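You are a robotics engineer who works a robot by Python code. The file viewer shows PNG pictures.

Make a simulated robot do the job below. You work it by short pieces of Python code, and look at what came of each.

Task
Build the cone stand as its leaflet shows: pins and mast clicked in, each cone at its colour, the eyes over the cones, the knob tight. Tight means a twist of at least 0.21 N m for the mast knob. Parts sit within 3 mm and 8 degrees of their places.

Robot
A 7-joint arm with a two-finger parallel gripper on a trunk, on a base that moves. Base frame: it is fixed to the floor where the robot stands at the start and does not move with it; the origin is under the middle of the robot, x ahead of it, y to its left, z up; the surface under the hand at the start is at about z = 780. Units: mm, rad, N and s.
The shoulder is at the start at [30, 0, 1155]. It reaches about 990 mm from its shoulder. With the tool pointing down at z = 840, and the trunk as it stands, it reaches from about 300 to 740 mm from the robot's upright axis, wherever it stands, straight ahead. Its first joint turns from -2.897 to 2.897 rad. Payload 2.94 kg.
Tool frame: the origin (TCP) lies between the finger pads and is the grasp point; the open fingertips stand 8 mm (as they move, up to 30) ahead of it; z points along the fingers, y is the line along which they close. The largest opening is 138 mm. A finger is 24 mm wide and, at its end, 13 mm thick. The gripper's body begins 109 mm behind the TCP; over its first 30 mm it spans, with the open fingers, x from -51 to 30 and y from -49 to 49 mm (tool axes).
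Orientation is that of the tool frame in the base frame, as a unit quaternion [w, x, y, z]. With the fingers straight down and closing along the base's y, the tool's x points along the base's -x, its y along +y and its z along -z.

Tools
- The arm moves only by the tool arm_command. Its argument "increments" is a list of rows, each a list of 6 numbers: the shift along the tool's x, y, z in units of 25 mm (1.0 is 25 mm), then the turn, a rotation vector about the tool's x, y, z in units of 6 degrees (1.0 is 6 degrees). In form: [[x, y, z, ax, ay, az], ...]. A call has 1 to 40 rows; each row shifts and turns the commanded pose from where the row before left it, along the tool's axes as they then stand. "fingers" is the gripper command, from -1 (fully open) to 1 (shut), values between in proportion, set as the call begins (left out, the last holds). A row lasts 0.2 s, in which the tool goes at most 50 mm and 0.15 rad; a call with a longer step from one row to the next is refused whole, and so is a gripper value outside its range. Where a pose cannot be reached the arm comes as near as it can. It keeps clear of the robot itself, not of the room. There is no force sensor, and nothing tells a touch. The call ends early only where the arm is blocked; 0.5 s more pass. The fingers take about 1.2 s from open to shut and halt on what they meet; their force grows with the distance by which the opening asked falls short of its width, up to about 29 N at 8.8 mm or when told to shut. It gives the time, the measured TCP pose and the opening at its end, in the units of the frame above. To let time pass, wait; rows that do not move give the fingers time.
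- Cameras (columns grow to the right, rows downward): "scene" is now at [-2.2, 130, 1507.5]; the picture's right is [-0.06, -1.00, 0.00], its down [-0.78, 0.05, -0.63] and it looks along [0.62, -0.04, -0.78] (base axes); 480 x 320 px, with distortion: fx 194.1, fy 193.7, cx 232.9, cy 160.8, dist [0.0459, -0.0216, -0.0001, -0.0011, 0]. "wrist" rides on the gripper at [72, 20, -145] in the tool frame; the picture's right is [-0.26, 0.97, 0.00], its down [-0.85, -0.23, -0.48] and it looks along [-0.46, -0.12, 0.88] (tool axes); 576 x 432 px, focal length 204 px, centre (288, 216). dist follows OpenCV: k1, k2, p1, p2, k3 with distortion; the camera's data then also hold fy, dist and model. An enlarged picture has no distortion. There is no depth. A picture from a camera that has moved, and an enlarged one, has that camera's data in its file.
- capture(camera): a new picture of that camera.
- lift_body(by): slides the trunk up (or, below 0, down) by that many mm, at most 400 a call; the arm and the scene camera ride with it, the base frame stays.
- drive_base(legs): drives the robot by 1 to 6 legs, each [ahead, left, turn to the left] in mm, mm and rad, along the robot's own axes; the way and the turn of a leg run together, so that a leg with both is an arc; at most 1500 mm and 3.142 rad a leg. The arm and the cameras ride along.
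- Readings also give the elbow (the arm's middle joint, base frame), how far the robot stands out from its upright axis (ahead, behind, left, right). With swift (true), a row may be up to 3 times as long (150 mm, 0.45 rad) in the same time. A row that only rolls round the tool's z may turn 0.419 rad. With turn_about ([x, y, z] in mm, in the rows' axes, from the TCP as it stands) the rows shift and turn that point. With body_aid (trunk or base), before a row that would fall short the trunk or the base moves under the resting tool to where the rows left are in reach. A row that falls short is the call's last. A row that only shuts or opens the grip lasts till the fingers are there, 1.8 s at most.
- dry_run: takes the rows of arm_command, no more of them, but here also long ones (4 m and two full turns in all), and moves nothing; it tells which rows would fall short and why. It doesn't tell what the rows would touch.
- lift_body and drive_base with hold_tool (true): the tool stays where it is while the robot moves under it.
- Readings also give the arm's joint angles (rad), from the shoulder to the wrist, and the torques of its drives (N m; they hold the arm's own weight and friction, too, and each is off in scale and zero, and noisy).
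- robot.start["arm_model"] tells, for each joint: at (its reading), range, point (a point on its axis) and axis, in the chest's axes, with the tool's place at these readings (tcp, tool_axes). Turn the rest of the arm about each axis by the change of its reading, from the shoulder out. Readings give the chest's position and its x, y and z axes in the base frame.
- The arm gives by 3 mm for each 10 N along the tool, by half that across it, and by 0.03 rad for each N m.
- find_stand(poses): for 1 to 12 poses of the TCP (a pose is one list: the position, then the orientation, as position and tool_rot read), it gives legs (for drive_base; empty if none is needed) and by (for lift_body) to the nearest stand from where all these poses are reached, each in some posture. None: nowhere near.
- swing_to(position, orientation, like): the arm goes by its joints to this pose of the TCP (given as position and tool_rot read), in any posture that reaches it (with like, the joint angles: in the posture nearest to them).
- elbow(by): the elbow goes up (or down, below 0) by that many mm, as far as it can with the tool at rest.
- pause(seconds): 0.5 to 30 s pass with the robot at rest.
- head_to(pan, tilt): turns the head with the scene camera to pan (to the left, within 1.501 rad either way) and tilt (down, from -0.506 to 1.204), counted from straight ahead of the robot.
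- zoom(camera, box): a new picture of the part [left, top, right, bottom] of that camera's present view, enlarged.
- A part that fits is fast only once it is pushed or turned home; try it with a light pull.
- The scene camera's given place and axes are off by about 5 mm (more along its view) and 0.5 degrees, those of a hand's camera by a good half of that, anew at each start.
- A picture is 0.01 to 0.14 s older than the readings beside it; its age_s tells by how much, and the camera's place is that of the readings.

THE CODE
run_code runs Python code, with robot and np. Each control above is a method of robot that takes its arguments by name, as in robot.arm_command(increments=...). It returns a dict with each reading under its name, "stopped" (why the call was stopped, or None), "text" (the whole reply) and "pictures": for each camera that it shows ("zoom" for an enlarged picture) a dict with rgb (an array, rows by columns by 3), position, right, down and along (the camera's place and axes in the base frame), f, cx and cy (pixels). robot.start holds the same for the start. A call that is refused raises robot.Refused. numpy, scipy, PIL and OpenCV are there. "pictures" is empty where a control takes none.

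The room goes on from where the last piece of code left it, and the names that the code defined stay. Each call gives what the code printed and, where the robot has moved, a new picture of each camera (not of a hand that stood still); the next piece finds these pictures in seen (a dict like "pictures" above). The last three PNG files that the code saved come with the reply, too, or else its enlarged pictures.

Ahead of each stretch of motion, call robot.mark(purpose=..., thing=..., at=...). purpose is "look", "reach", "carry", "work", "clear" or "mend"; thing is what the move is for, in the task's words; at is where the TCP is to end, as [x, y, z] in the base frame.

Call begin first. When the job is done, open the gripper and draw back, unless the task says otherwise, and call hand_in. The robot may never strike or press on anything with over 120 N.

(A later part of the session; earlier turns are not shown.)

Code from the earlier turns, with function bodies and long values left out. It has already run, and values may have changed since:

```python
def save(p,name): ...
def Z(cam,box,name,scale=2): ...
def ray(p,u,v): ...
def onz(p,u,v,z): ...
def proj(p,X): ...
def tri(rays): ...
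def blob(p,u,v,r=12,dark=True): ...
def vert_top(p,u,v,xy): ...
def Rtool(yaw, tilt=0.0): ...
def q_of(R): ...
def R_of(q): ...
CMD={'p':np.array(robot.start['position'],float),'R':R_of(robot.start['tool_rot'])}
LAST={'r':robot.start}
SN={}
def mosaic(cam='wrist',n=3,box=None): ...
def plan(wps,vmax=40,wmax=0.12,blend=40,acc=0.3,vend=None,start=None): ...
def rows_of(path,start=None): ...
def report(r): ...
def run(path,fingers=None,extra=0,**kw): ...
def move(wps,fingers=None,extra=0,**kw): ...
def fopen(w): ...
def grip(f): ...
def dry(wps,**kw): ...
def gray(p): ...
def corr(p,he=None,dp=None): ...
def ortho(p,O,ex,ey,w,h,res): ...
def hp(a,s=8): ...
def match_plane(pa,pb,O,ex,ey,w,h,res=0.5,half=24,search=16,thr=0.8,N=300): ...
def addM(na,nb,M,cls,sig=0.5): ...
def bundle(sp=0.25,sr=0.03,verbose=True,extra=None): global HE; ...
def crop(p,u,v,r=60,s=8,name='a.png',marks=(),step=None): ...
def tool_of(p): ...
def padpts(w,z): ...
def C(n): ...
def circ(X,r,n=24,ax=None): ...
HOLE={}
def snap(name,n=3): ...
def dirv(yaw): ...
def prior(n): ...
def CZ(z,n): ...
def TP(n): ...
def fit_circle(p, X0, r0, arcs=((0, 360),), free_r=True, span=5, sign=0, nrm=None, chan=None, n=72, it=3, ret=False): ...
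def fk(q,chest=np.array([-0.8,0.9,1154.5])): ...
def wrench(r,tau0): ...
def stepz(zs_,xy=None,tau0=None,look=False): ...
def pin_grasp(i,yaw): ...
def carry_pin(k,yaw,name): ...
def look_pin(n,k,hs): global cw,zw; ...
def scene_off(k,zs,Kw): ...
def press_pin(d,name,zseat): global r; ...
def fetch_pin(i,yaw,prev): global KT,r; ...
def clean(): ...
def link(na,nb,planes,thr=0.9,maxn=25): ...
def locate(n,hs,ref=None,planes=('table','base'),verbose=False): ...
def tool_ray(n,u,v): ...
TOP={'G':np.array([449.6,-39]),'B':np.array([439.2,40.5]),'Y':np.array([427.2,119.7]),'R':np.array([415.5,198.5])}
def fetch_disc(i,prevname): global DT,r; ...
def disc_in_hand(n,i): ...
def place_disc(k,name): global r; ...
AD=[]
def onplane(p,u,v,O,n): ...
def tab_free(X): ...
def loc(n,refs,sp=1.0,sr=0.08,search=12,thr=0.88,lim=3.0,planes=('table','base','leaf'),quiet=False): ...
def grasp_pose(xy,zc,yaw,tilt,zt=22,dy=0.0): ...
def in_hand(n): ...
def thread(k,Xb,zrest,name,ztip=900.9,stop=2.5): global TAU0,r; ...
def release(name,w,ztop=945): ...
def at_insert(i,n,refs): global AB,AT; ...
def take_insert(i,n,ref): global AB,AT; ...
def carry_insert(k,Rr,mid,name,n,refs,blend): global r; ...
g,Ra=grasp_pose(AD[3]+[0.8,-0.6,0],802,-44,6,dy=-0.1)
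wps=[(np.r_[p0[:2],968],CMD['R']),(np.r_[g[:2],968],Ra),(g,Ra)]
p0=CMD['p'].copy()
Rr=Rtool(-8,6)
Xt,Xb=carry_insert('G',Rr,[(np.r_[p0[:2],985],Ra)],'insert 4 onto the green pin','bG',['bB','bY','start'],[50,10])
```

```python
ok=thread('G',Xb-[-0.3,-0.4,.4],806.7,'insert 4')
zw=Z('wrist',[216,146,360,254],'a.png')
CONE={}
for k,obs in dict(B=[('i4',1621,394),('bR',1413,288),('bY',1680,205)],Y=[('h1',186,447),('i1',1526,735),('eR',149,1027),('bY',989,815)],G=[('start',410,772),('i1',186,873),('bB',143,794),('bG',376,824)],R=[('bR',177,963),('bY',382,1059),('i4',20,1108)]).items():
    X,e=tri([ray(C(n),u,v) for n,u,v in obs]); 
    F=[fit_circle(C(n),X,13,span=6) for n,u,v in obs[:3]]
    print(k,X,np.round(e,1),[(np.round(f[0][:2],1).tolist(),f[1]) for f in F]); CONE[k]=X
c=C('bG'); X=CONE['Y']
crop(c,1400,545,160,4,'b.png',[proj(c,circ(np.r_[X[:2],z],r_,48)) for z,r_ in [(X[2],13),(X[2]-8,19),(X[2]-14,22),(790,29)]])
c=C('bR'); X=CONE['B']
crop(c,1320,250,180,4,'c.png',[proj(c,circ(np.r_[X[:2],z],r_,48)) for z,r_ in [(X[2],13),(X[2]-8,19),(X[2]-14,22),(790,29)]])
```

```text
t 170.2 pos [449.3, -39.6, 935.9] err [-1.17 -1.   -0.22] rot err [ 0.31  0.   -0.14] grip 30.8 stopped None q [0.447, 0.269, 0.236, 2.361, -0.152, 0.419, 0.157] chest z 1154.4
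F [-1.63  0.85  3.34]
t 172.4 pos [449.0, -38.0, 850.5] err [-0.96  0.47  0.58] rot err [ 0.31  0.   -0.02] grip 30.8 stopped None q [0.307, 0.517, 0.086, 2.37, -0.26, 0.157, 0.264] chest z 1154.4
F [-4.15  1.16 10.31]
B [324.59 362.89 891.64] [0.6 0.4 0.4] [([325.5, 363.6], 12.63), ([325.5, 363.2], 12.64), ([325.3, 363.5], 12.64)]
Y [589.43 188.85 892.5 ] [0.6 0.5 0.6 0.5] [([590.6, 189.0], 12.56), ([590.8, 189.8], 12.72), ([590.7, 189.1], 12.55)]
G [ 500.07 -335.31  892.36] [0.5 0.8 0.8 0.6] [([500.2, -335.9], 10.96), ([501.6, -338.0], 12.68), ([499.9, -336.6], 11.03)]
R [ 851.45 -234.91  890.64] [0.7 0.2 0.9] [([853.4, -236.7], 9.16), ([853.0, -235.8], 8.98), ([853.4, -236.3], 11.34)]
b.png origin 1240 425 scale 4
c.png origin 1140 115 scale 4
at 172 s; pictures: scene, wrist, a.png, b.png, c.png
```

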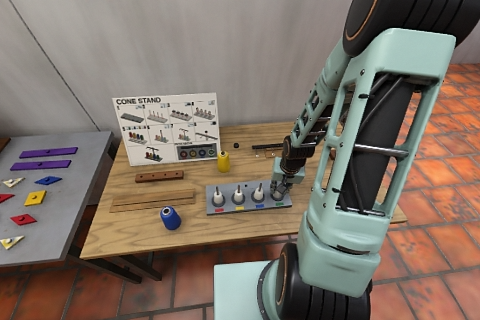

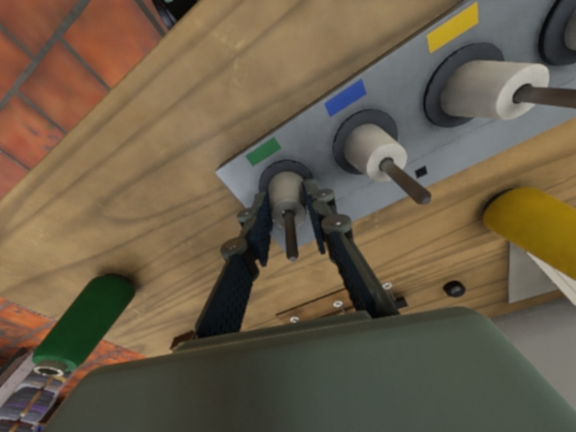

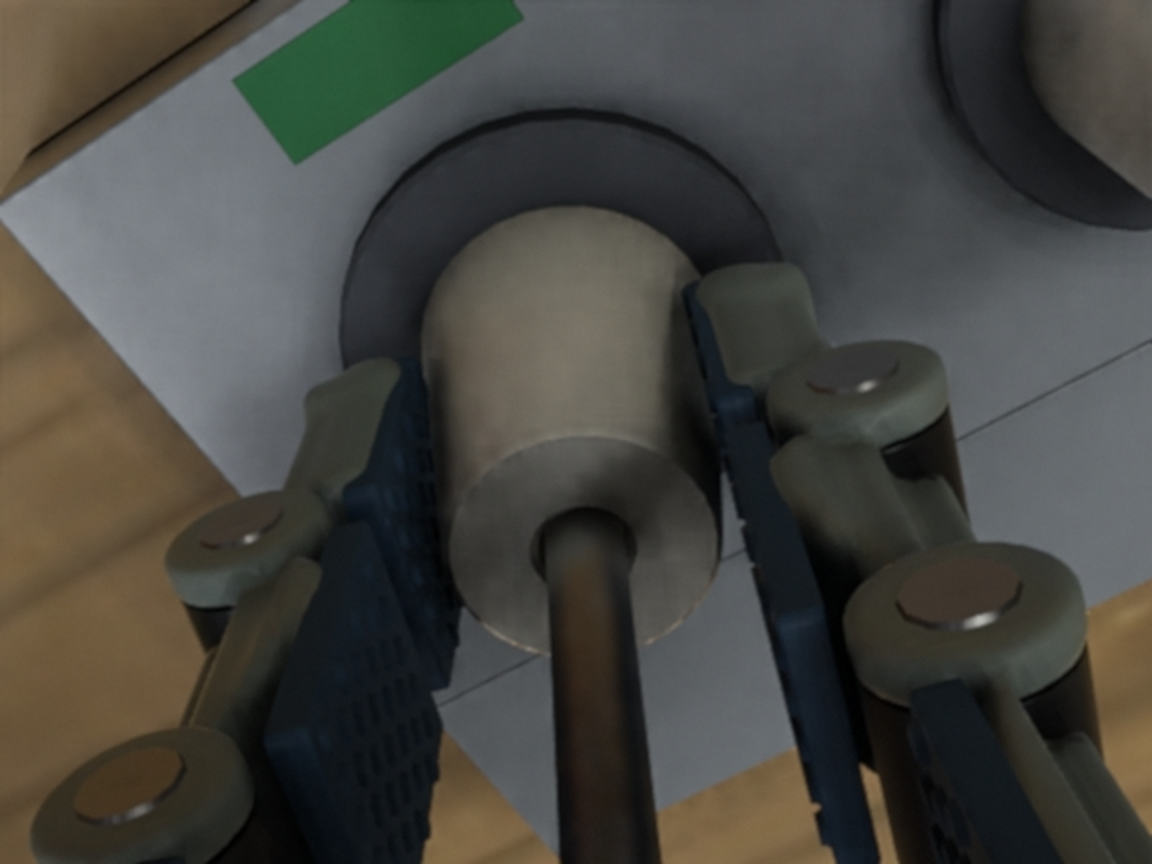

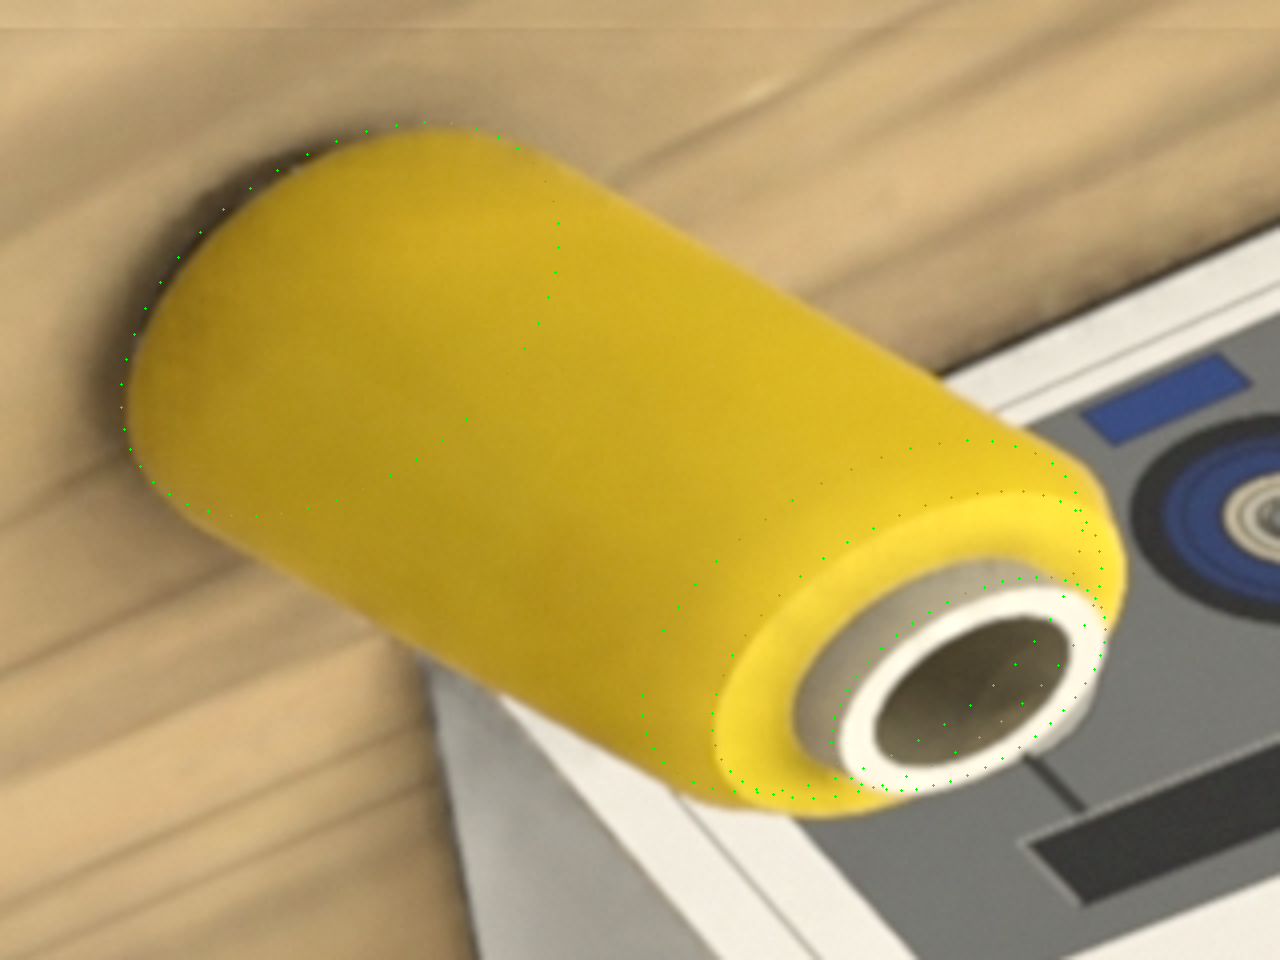

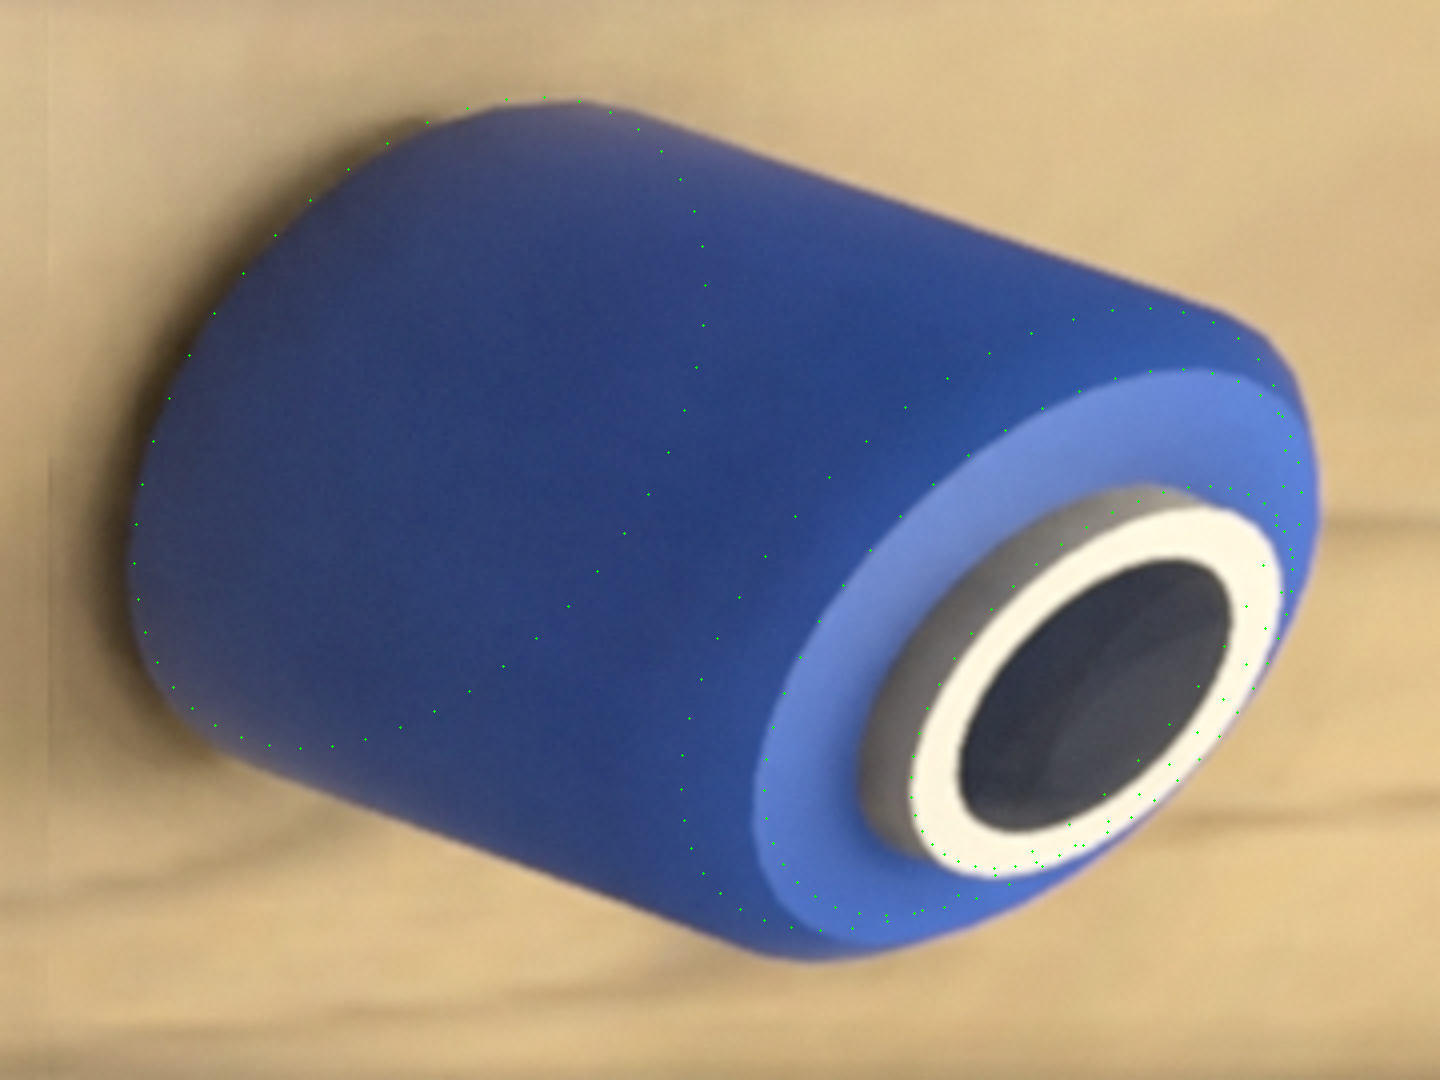

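```python
CONE={'B':np.array([325.4,363.4,891.5]),'Y':np.array([590.7,189.2,891.5]),'G':np.array([500.3,-336.3,891.5]),'R':np.array([853.3,-236.2,891.5])}
CMD['p']=CMD['p']+[-1.0,0.2,0.5]   # book-keeping: mean offset seen between command and map
def at_cone(k,n,refs):
    global CT
    p=snap(n); P,R=loc(n,refs); c=C(n); X=fit_circle(c,CONE[k],12.6,span=14,sign=-1); X=fit_circle(c,X[0],12.6,span=4,sign=-1); CT=R.inv().apply(X[0]-P); print(X,'in tool',CT)
    crop(c,865,620,200,3,'a.png',[proj(c,circ(X[0],12.6,60)),proj(c,circ(np.r_[X[0][:2],790],29,60))]); CONE[k]=X[0]
p0=release('insert 4',50)
g,Rc=grasp_pose(CONE['G'],851,-40,0,dy=-0.1); print(g)
wps=[(np.r_[p0[:2],965],CMD['R']),(np.r_[g[:2],965],Rc),(g,Rc)]
robot.mark(purpose='reach',thing='green cone',at=list(g))
r=move(wps,blend=[25,35],fingers=fopen(66))
at_cone('G','cG',['a3g','a4g','bG'])
```

```text
t 172.9 pos [449.2, -38.0, 850.4] err [ 0.24  0.27 -0.02] rot err [ 0.31  0.   -0.02] grip 50.0 stopped None q [0.307, 0.518, 0.086, 2.37, -0.26, 0.157, 0.264] chest z 1154.4
[ 500.36 -336.22  873.  ]
t 176.5 pos [500.2, -335.8, 872.1] err [-0.16  0.42 -0.9 ] rot err [0.15 0.07 0.01] grip 65.9 stopped None q [0.826, 0.78, 0.03, 1.655, -0.03, 0.709, 0.016] chest z 1155.1
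cG pts {'table': 26, 'base': 0, 'leaf': 0} dp [-1.17 -0.97 -0.27  0.1  -0.03  0.  ] rms 0.59 P [ 498.77 -337.    871.96] P-cmd [-1.59 -0.78 -1.04] P-read [-1.43 -1.2  -0.14] rot-cmd [0.26 0.01 0.08]
(array([ 501.73, -338.08,  891.5 ]), 12.7, 0.006) in tool [ -2.9    1.14 -19.55]
a.png origin 665 470 scale 3
at 177 s; pictures: scene, wrist, b.png, a.png
```

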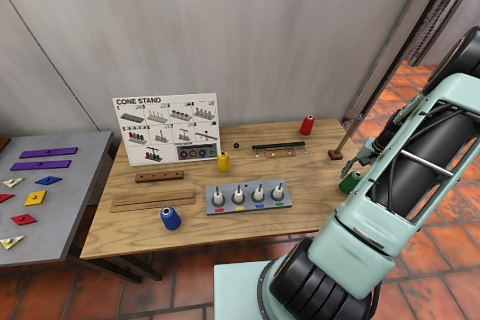

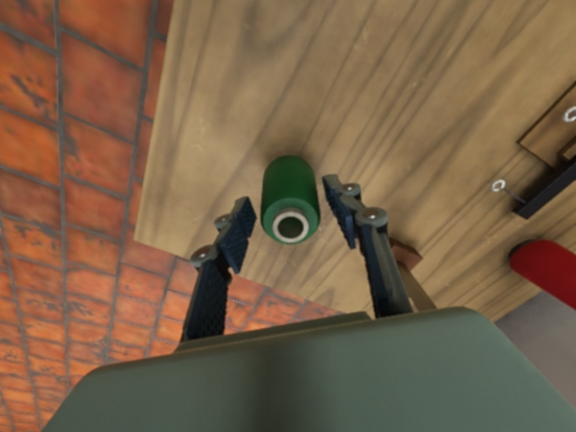

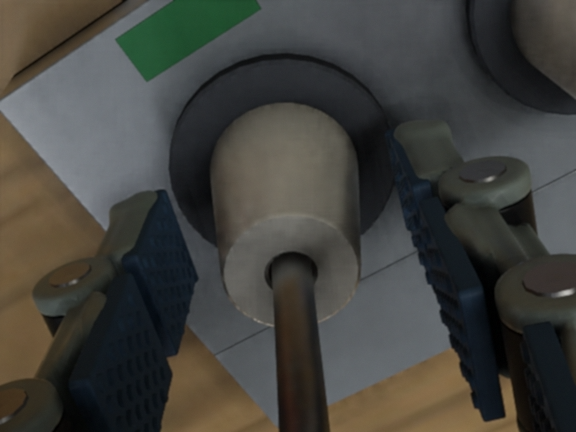

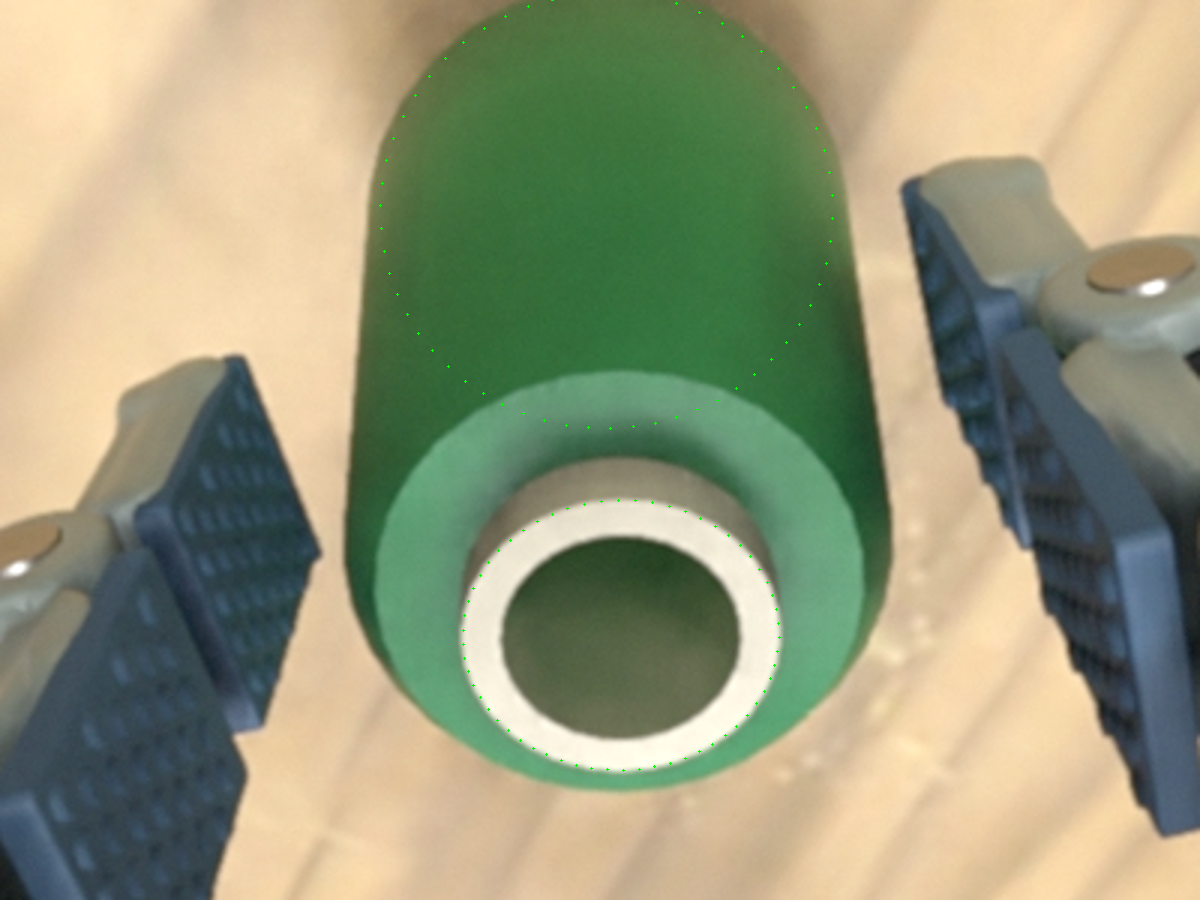

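```python
def cone_fit(n,Xt,Xb=None):
    c=C(n); X=fit_circle(c,Xt,12.6,span=10,sign=-1); X=fit_circle(c,X[0],12.6,span=4,sign=-1)
    B0=np.r_[X[0][:2],X[0][2]-100.5] if Xb is None else Xb
    Bm=fit_circle(c,B0,29.3,((-55,55),),span=8,free_r=False)
    crop(c,865,600,200,3,'a.png',[proj(c,circ(X[0],12.6,60)),proj(c,circ(Bm[0],29.3,60))]); print('top',X,'bottom',Bm,'lean',(X[0]-Bm[0])[:2]); return X[0],Bm[0]
def take_cone(k,n,ref):
    global CT,CB,LEAN0
    grip(fopen(36))
    p=snap(n); p['free']=False; P,R=loc(n,[ref]); Xt,Xb=cone_fit(n,CONE[k]); CT=R.inv().apply(Xt-P); CB=R.inv().apply(Xb-P); LEAN0=(Xt-Xb)[:2]; print(CT,CB)
def carry_cone(k,Rr,mid,name,n,refs,blend,zb=914):
    global r
    tg=np.r_[HOLE[k][:2],zb+110.7]-Rr.apply(CT)
    robot.mark(purpose='carry',thing=name,at=[tg[0],tg[1],tg[2]-zb+806.7])
    r=move(mid+[(tg+[0,0,14],Rr),(tg,Rr)],blend=blend,extra=1)
    p=snap(n); P,R=loc(n,refs); return cone_fit(n,P+R.apply(CT),P+R.apply(CB))
take_cone('G','cGc','cG')
p0=CMD['p'].copy()
Xt,Xb=carry_cone('G',Rc,[(np.r_[p0[:2],950],Rc),([468,-150,1020],Rc)],'green cone onto the green pin','kG',['bG','bB','start'],[50,60,12])
```

```text
t 177.3 pos [500.4, -335.7, 872.5] err [ 0.04  0.52 -0.5 ] rot err [0.15 0.07 0.01] grip 50.7 stopped None q [0.826, 0.778, 0.03, 1.655, -0.028, 0.709, 0.016] chest z 1155.1
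cGc pts {'table': 25, 'base': 0, 'leaf': 0} dp [-0.69 -0.55 -0.5   0.03 -0.05 -0.01] rms 1.26 P [ 499.33 -336.4   871.8 ] P-cmd [-1.03 -0.17 -1.2 ] P-read [-1.07 -0.7  -0.7 ] rot-cmd [ 0.21 -0.04  0.07]
a.png origin 665 450 scale 3
top (array([ 501.26, -338.21,  891.5 ]), 12.67, 0.002) bottom (array([ 501.01, -337.62,  791.  ]), 29.3, 0.037) lean [ 0.25 -0.58]
[ -2.61  -0.08 -19.7 ] [-2.22 -0.12 80.8 ]
t 180.5 pos [449.1, -36.6, 1004.5] err [ 0.85  0.73 -0.5 ] rot err [0.15 0.07 0.12] grip 50.7 stopped None q [0.365, 0.157, 0.154, 2.222, -0.031, 0.766, 0.607] chest z 1155.1
kG pts {'table': 74, 'base': 28, 'leaf': 4} dp [-0.9   0.44  0.29  0.09 -0.03  0.01] rms 0.79 P [ 447.75  -36.54 1005.  ] P-cmd [-0.5   0.79  0.  ] P-read [-1.35  0.06  0.5 ] rot-cmd [0.19 0.07 0.08]
a.png origin 665 450 scale 3
top (array([ 449.68,  -38.14, 1024.69]), 12.66, 0.001) bottom (array([449.28, -37.7 , 924.19]), 29.3, 0.042) lean [ 0.41 -0.44]
at 180 s; pictures: scene, wrist, a.png
```

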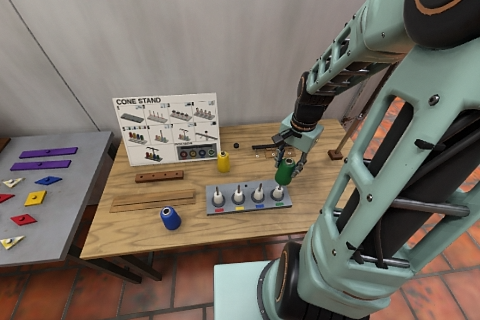

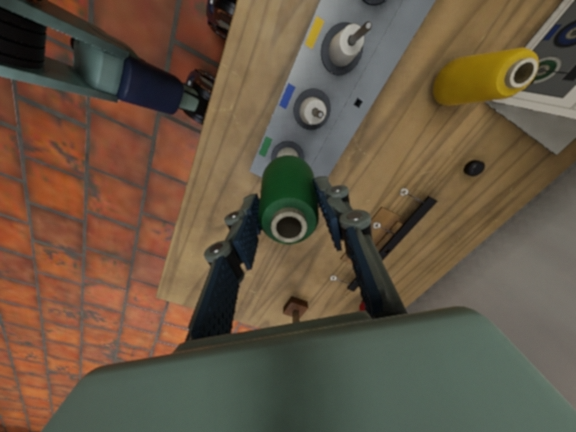

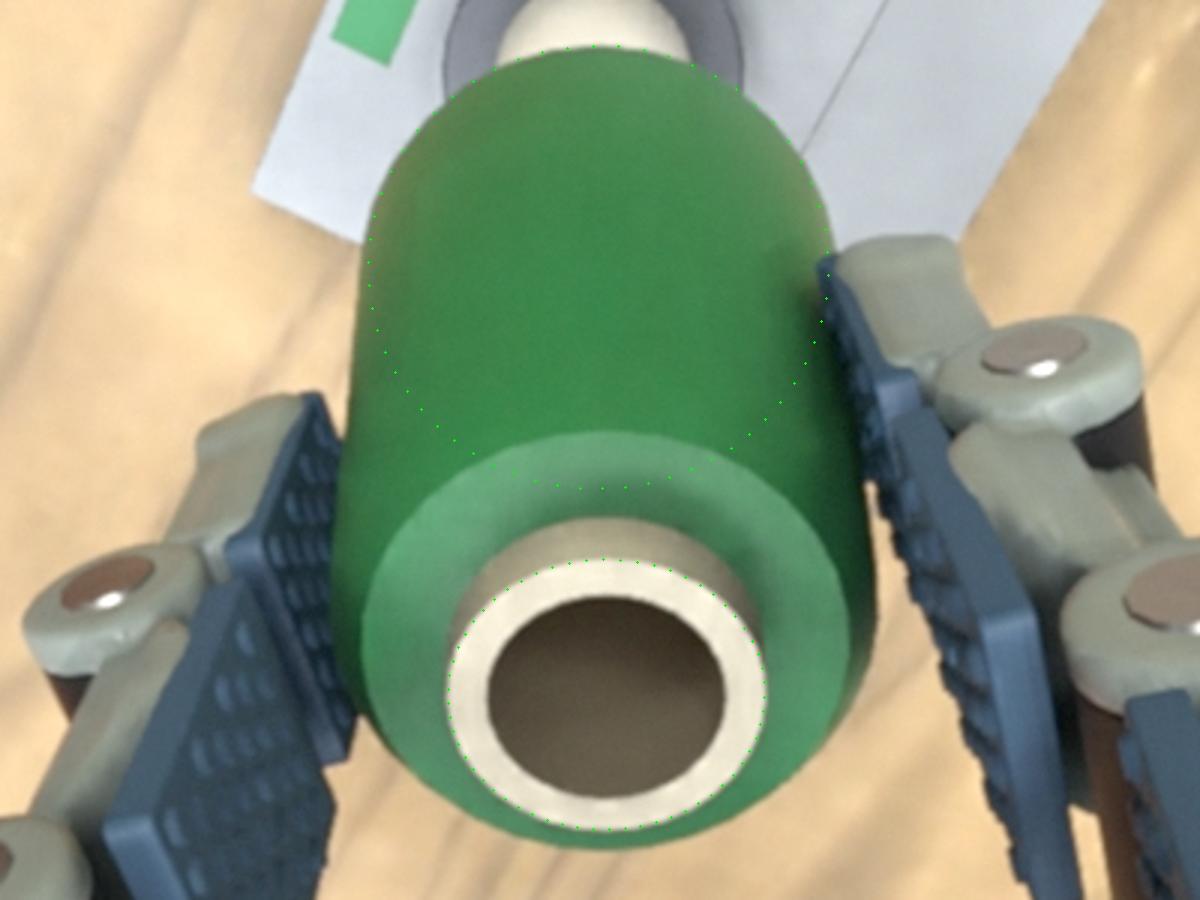

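```python
def seat_cone(k,Xt,Xb,zend=806.7,split=None):
    global r
    R_=CMD['R']; p0=CMD['p'].copy(); mid=(Xt[:2]+2*Xb[:2])/3; d=0.75*HOLE[k][:2]+0.25*TOP[k]-mid; zb=Xt[2]-110.7
    xy=p0[:2]+d; z1=p0[2]-(zb-zend)
    r=move([(np.r_[xy,p0[2]-20],R_),(np.r_[xy,z1+(split or 0)],R_)],vmax=22,blend=10)
    return xy,z1
xy,z1=seat_cone('G',Xt,Xb,split=7); TAU0=np.array(r['joint torques'])
if r['position'][2]-CMD['p'][2]<2.5: stepz([z1+2.5,z1-1])
zw=Z('wrist',[216,126,360,234+24],'a.png'); zs=Z('scene',[245,165,305,205+5],'b.png')
```

```text
t 182.6 pos [449.0, -37.8, 903.6] err [-0.21  0.8  -1.11] rot err [ 0.11 -0.04 -0.13] grip 50.7 stopped None q [0.367, 0.403, 0.155, 2.283, -0.131, 0.464, 0.693] chest z 1155.1
900.2055720695255 pos [449.8, -37.6, 900.2] err [ 0.59  1.   -0.01] rot [ 0.11 -0.04 -0.13] F [-0.41  0.13  0.46] [0.47, -8.1, 0.14, -2.46, 0.04, -0.11, -0.11] None
896.7055720695255 pos [450.3, -38.4, 898.0] err [1.09 0.2  1.29] rot [ 0.    0.   -0.13] F [ 0.42 -0.25 -2.5 ] [0.63, -7.3, 0.09, -2.4, 0.0, -0.41, -0.15] None
at 184 s; pictures: scene, wrist, a.png, b.png
```

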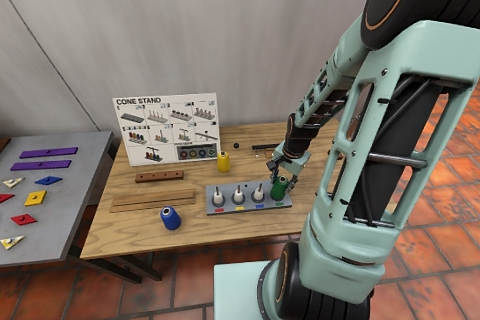

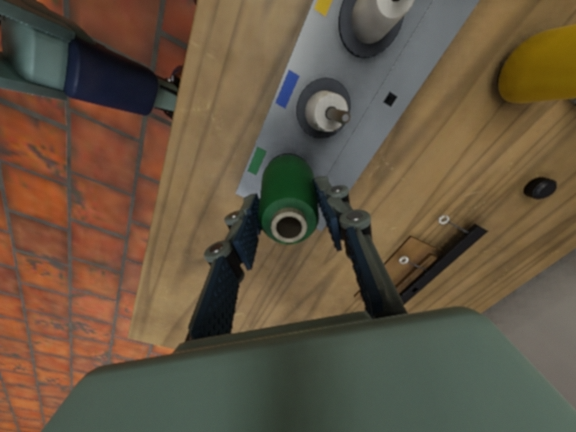

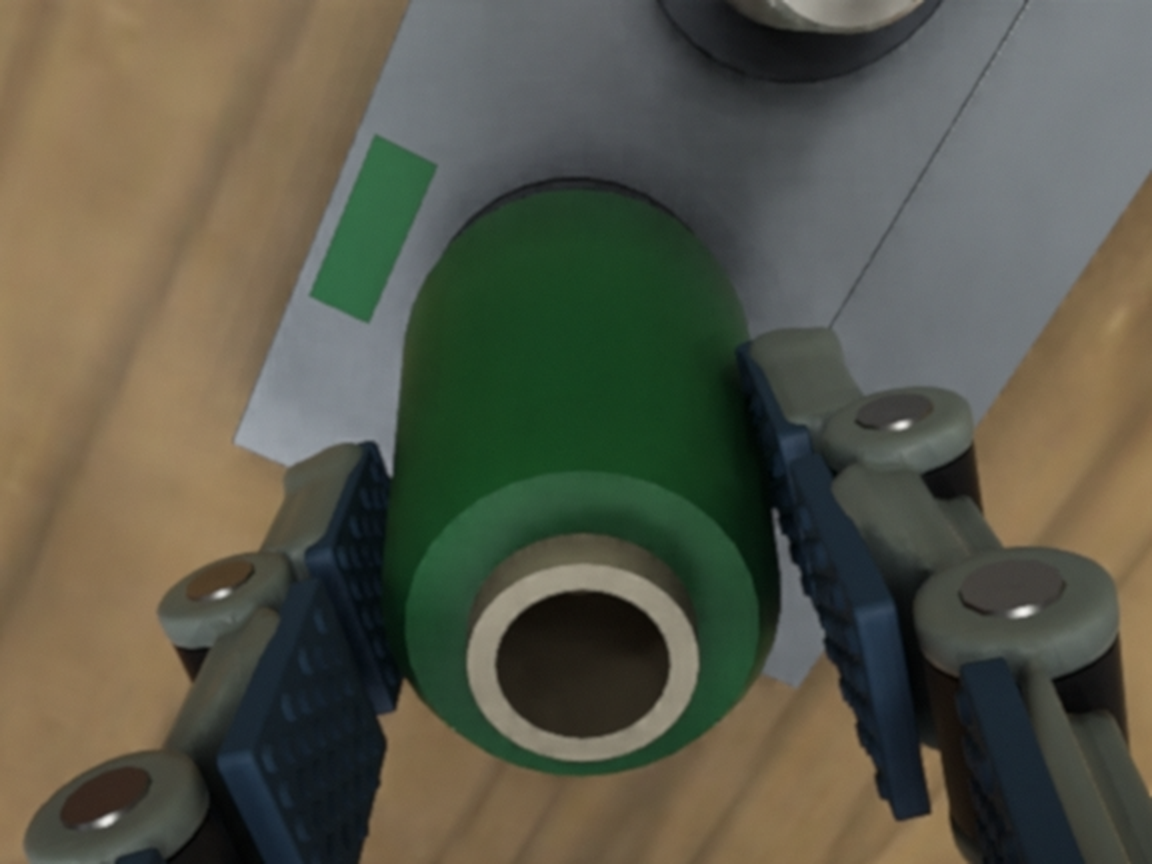

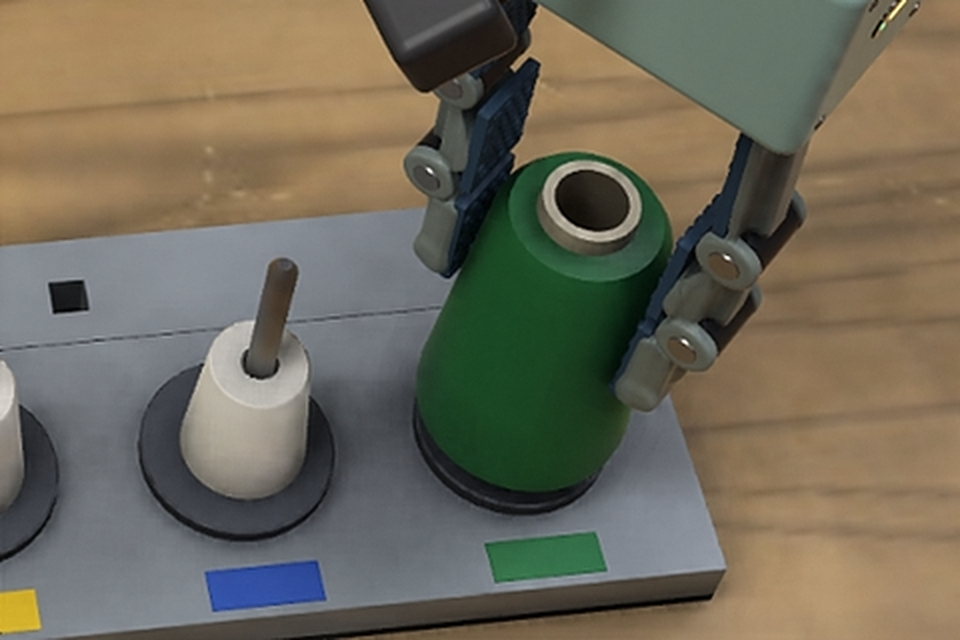

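```python
p0=release('green cone',66,965)
g,Rc=grasp_pose(CONE['B'],851,55,0,dy=-0.1); print(g)
wps=[(np.r_[p0[:2],975],CMD['R']),([400,190,975],Rtool(20)),(np.r_[g[:2],968],Rc),(g,Rc)]
robot.mark(purpose='reach',thing='blue cone',at=list(g))
r=move(wps,blend=[22,90,35])
at_cone('B','cB',['i4','bR','d1','start'])
```

```text
t 184.3 pos [450.0, -38.4, 897.2] err [0.79 0.2  0.49] rot err [-0.04 -0.11 -0.13] grip 65.5 stopped None q [0.36, 0.421, 0.148, 2.283, -0.136, 0.445, 0.7] chest z 1155.0
[325.32 363.46 873.  ]
t 189.2 pos [325.8, 363.6, 872.5] err [ 0.48  0.14 -0.5 ] rot err [-0.2  -0.11 -0.13] grip 65.5 stopped None q [-0.466, 0.654, 0.518, 2.056, -0.592, 0.579, 0.546] chest z 1155.8
cB pts {'table': 6, 'base': 8, 'leaf': 76} dp [-0.18 -0.56 -0.37  0.05 -0.   -0.01] rms 0.51 P [325.21 362.91 872.  ] P-cmd [-0.11 -0.55 -1.  ] P-read [-0.59 -0.69 -0.5 ] rot-cmd [-0.11 -0.11 -0.06]
(array([325.94, 362.46, 891.5 ]), 12.66, 0.007) in tool [ -0.04  -0.9  -19.5 ]
a.png origin 665 470 scale 3
at 189 s; pictures: scene, wrist, b.png, a.png
```

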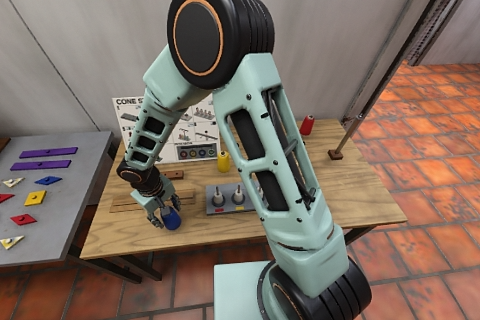

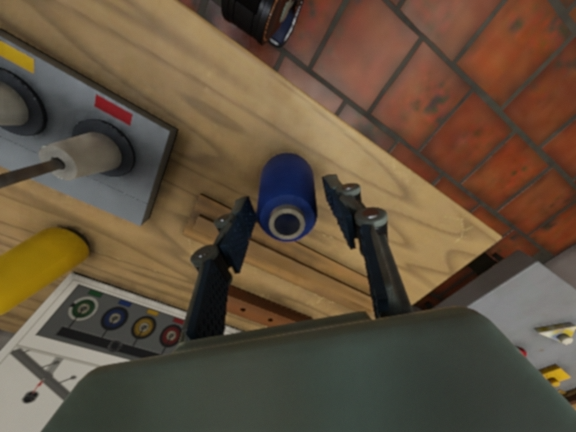

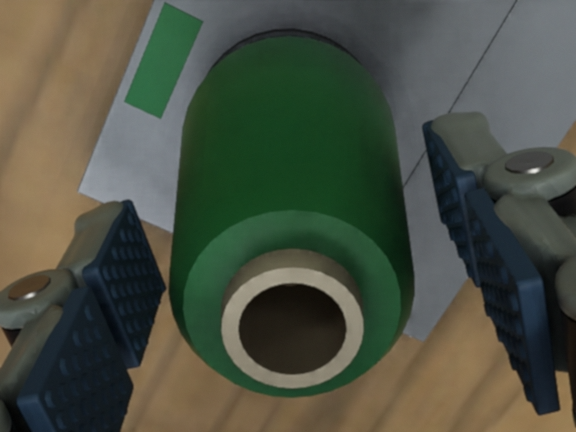

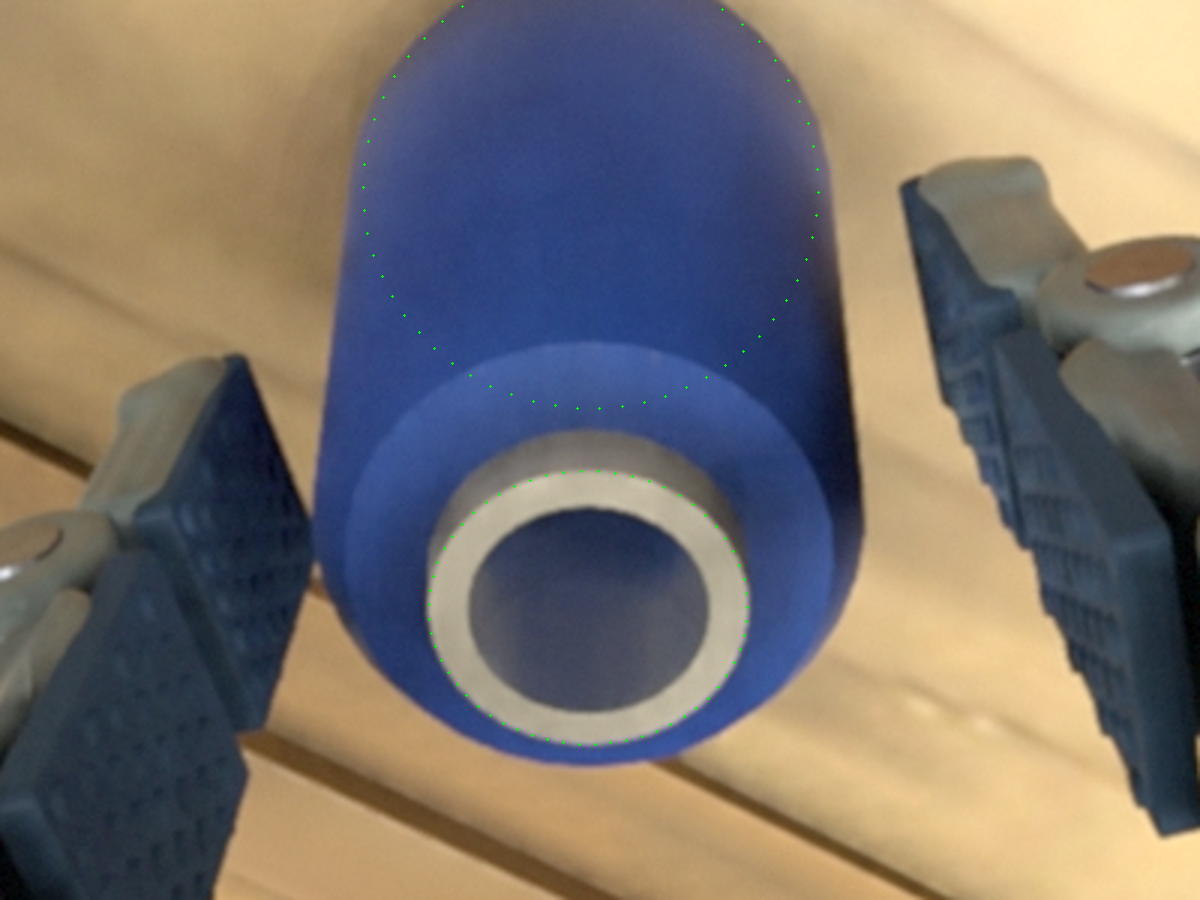

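```python
take_cone('B','cBc','cB')
p0=CMD['p'].copy()
Xt,Xb=carry_cone('B',Rc,[(np.r_[p0[:2],1020],Rc)],'blue cone onto the blue pin','kB',['bB','e1','bY'],[85,12])
```

```text
t 189.9 pos [325.8, 363.3, 872.4] err [ 0.48 -0.16 -0.6 ] rot err [-0.2  -0.11 -0.13] grip 49.7 stopped None q [-0.466, 0.654, 0.518, 2.058, -0.592, 0.578, 0.546] chest z 1155.8
cBc pts {'table': 25, 'base': 25, 'leaf': 25} dp [-0.25 -0.51 -0.2   0.05 -0.01 -0.01] rms 0.58 P [325.22 362.7  871.85] P-cmd [-0.1  -0.76 -1.15] P-read [-0.58 -0.6  -0.55] rot-cmd [-0.11 -0.13 -0.06]
a.png origin 665 450 scale 3
top (array([325.69, 362.81, 891.5 ]), 12.67, 0.001) bottom (array([325.3 , 362.42, 791.  ]), 29.3, 0.046) lean [0.39 0.39]
[ -0.36  -0.38 -19.65] [ 0.16  0.02 80.85]
t 193.5 pos [437.2, 39.1, 1004.5] err [-1.03 -0.9  -0.55] rot err [-0.11  0.2   0.03] grip 49.7 stopped None q [0.485, 0.15, 0.513, 2.255, -0.106, 0.761, -0.759] chest z 1156.1
kB pts {'table': 72, 'base': 26, 'leaf': 46} dp [ 0.3   0.34 -0.08 -0.04  0.02  0.06] rms 0.53 P [ 438.16   39.8  1004.25] P-cmd [-0.07 -0.2  -0.79] P-read [ 0.96  0.7  -0.25] rot-cmd [-0.02  0.2  -0.05]
a.png origin 665 450 scale 3
top (array([ 438.56,   39.69, 1023.9 ]), 12.65, 0.003) bottom (array([437.72,  39.44, 923.41]), 29.3, 0.083) lean [0.84 0.25]
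at 194 s; pictures: scene, wrist, a.png
```

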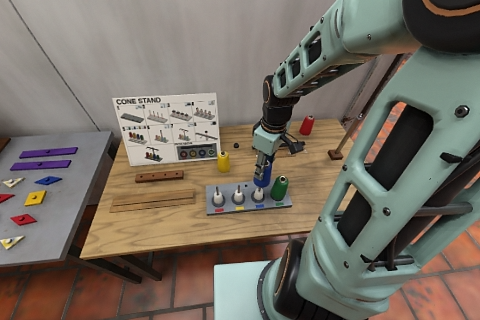

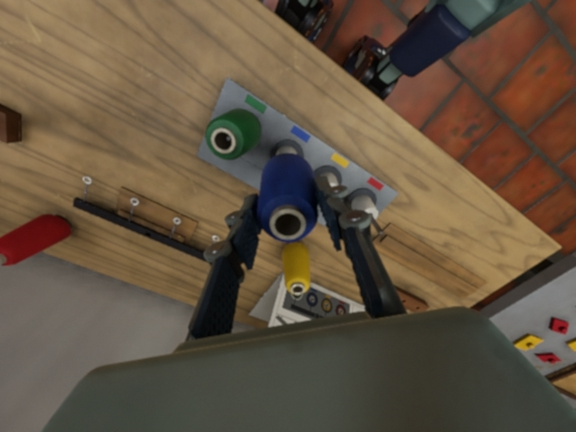

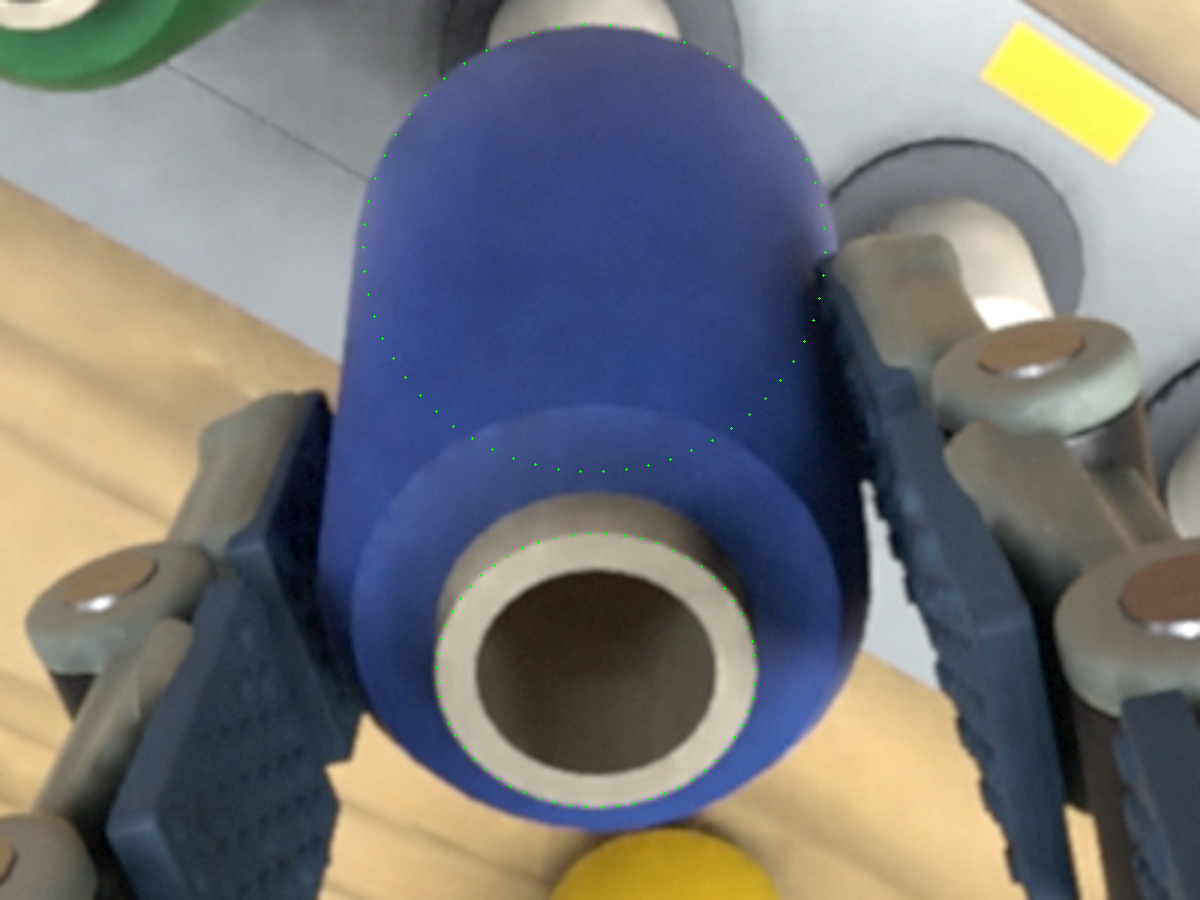

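```python
xy,z1=seat_cone('B',Xt,Xb,zend=806.2)
zw=Z('wrist',[216,126,360,234+24],'a.png'); zs=Z('scene',[225,165,300,215],'b.png')
```

```text
t 195.7 pos [440.5, 41.0, 898.9] err [1.   0.54 0.86] rot err [-0.15  0.05  0.03] grip 49.7 stopped None q [0.365, 0.424, 0.403, 2.316, -0.375, 0.459, -0.515] chest z 1155.8
at 196 s; pictures: scene, wrist, a.png, b.png
```

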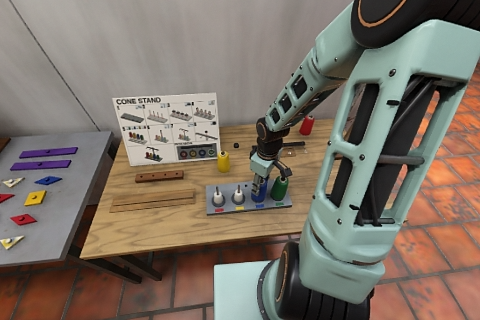

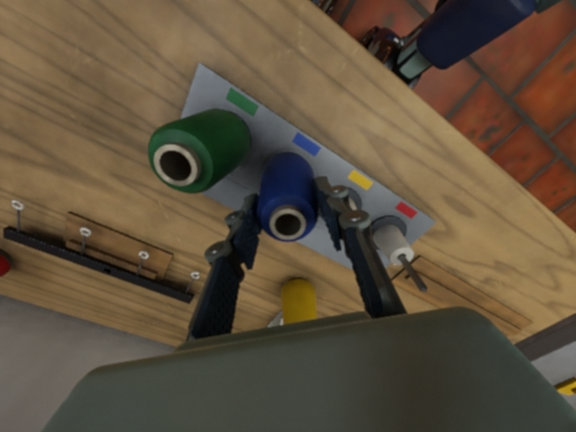

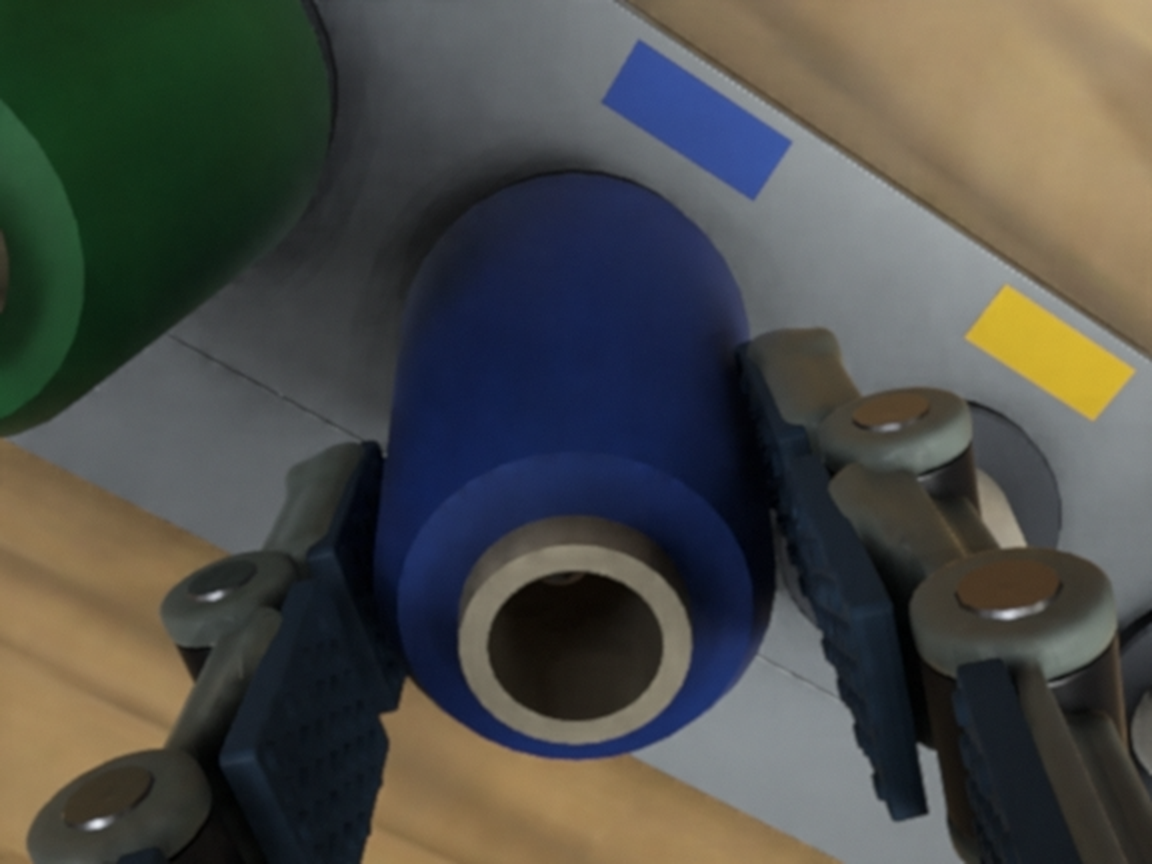

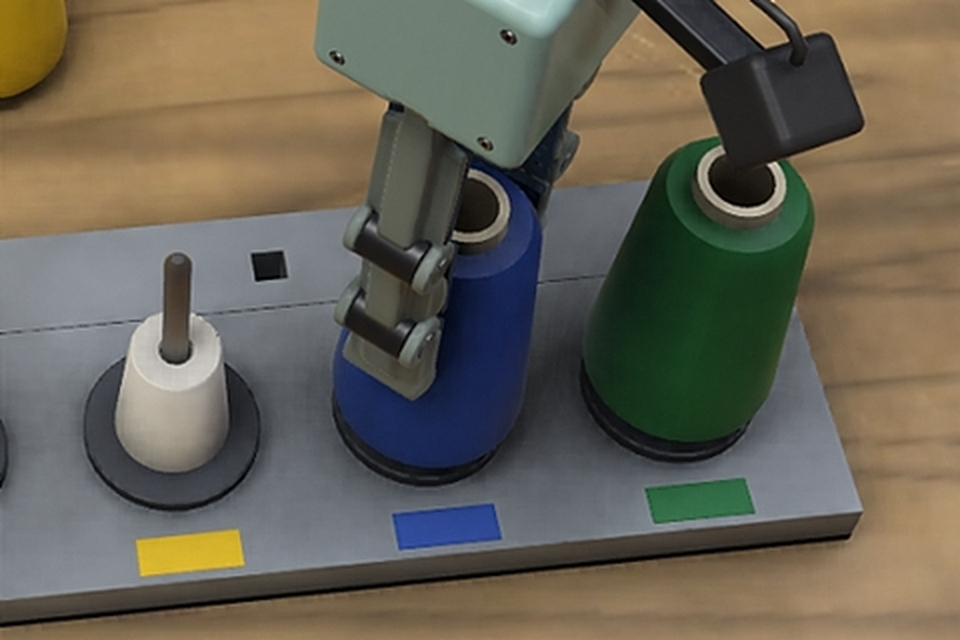

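```python
p=snap('kB2'); p['free']=False; P,R=loc('kB2',['kB','bB','e1'])
Xt,Xb=cone_fit('kB2',P+R.apply(CT),P+R.apply(CB)); print('blue off',Xt-HOLE['B'],Xb-HOLE['B'])
for n in ('kB','kB2'):
    c=C(n)
    for z in (916.5,917.5,918.5):
        X=fit_circle(c,np.r_[HOLE['G'][:2],z],12.6,span=12,sign=-1); X=fit_circle(c,X[0],12.6,span=4,sign=-1); print(n,'green top',X,X[0]-HOLE['G'])
```

```text
kB2 pts {'table': 65, 'base': 28, 'leaf': 0} dp [-1.61 -0.64 -0.54  0.04 -0.08  0.  ] rms 0.87 P [438.75  40.17 898.17] P-cmd [-0.75 -0.28  0.12] P-read [-1.75 -0.83 -0.73] rot-cmd [-0.07  0.12  0.02]
a.png origin 665 450 scale 3
top (array([439.49,  40.29, 917.82]), 12.66, 0.002) bottom (array([438.55,  39.85, 817.32]), 29.3, 0.127) lean [0.94 0.44]
blue off [  0.75   0.21 117.13] [-0.19 -0.23 16.63]
kB green top (array([451.07, -39.59, 916.5 ]), 12.73, 0.005) [  0.88  -0.52 115.77]
kB green top (array([450.77, -39.46, 917.5 ]), 12.67, 0.002) [  0.58  -0.39 116.77]
kB green top (array([450.47, -39.32, 918.5 ]), 12.62, 0.006) [  0.27  -0.25 117.77]
kB2 green top (array([451.67, -39.85, 916.5 ]), 12.79, 0.002) [  1.48  -0.78 115.77]
kB2 green top (array([451.12, -39.6 , 917.5 ]), 12.68, 0.003) [  0.93  -0.53 116.77]
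kB2 green top (array([450.57, -39.35, 918.5 ]), 12.58, 0.003) [  0.37  -0.28 117.77]
at 196 s; pictures: a.png
```

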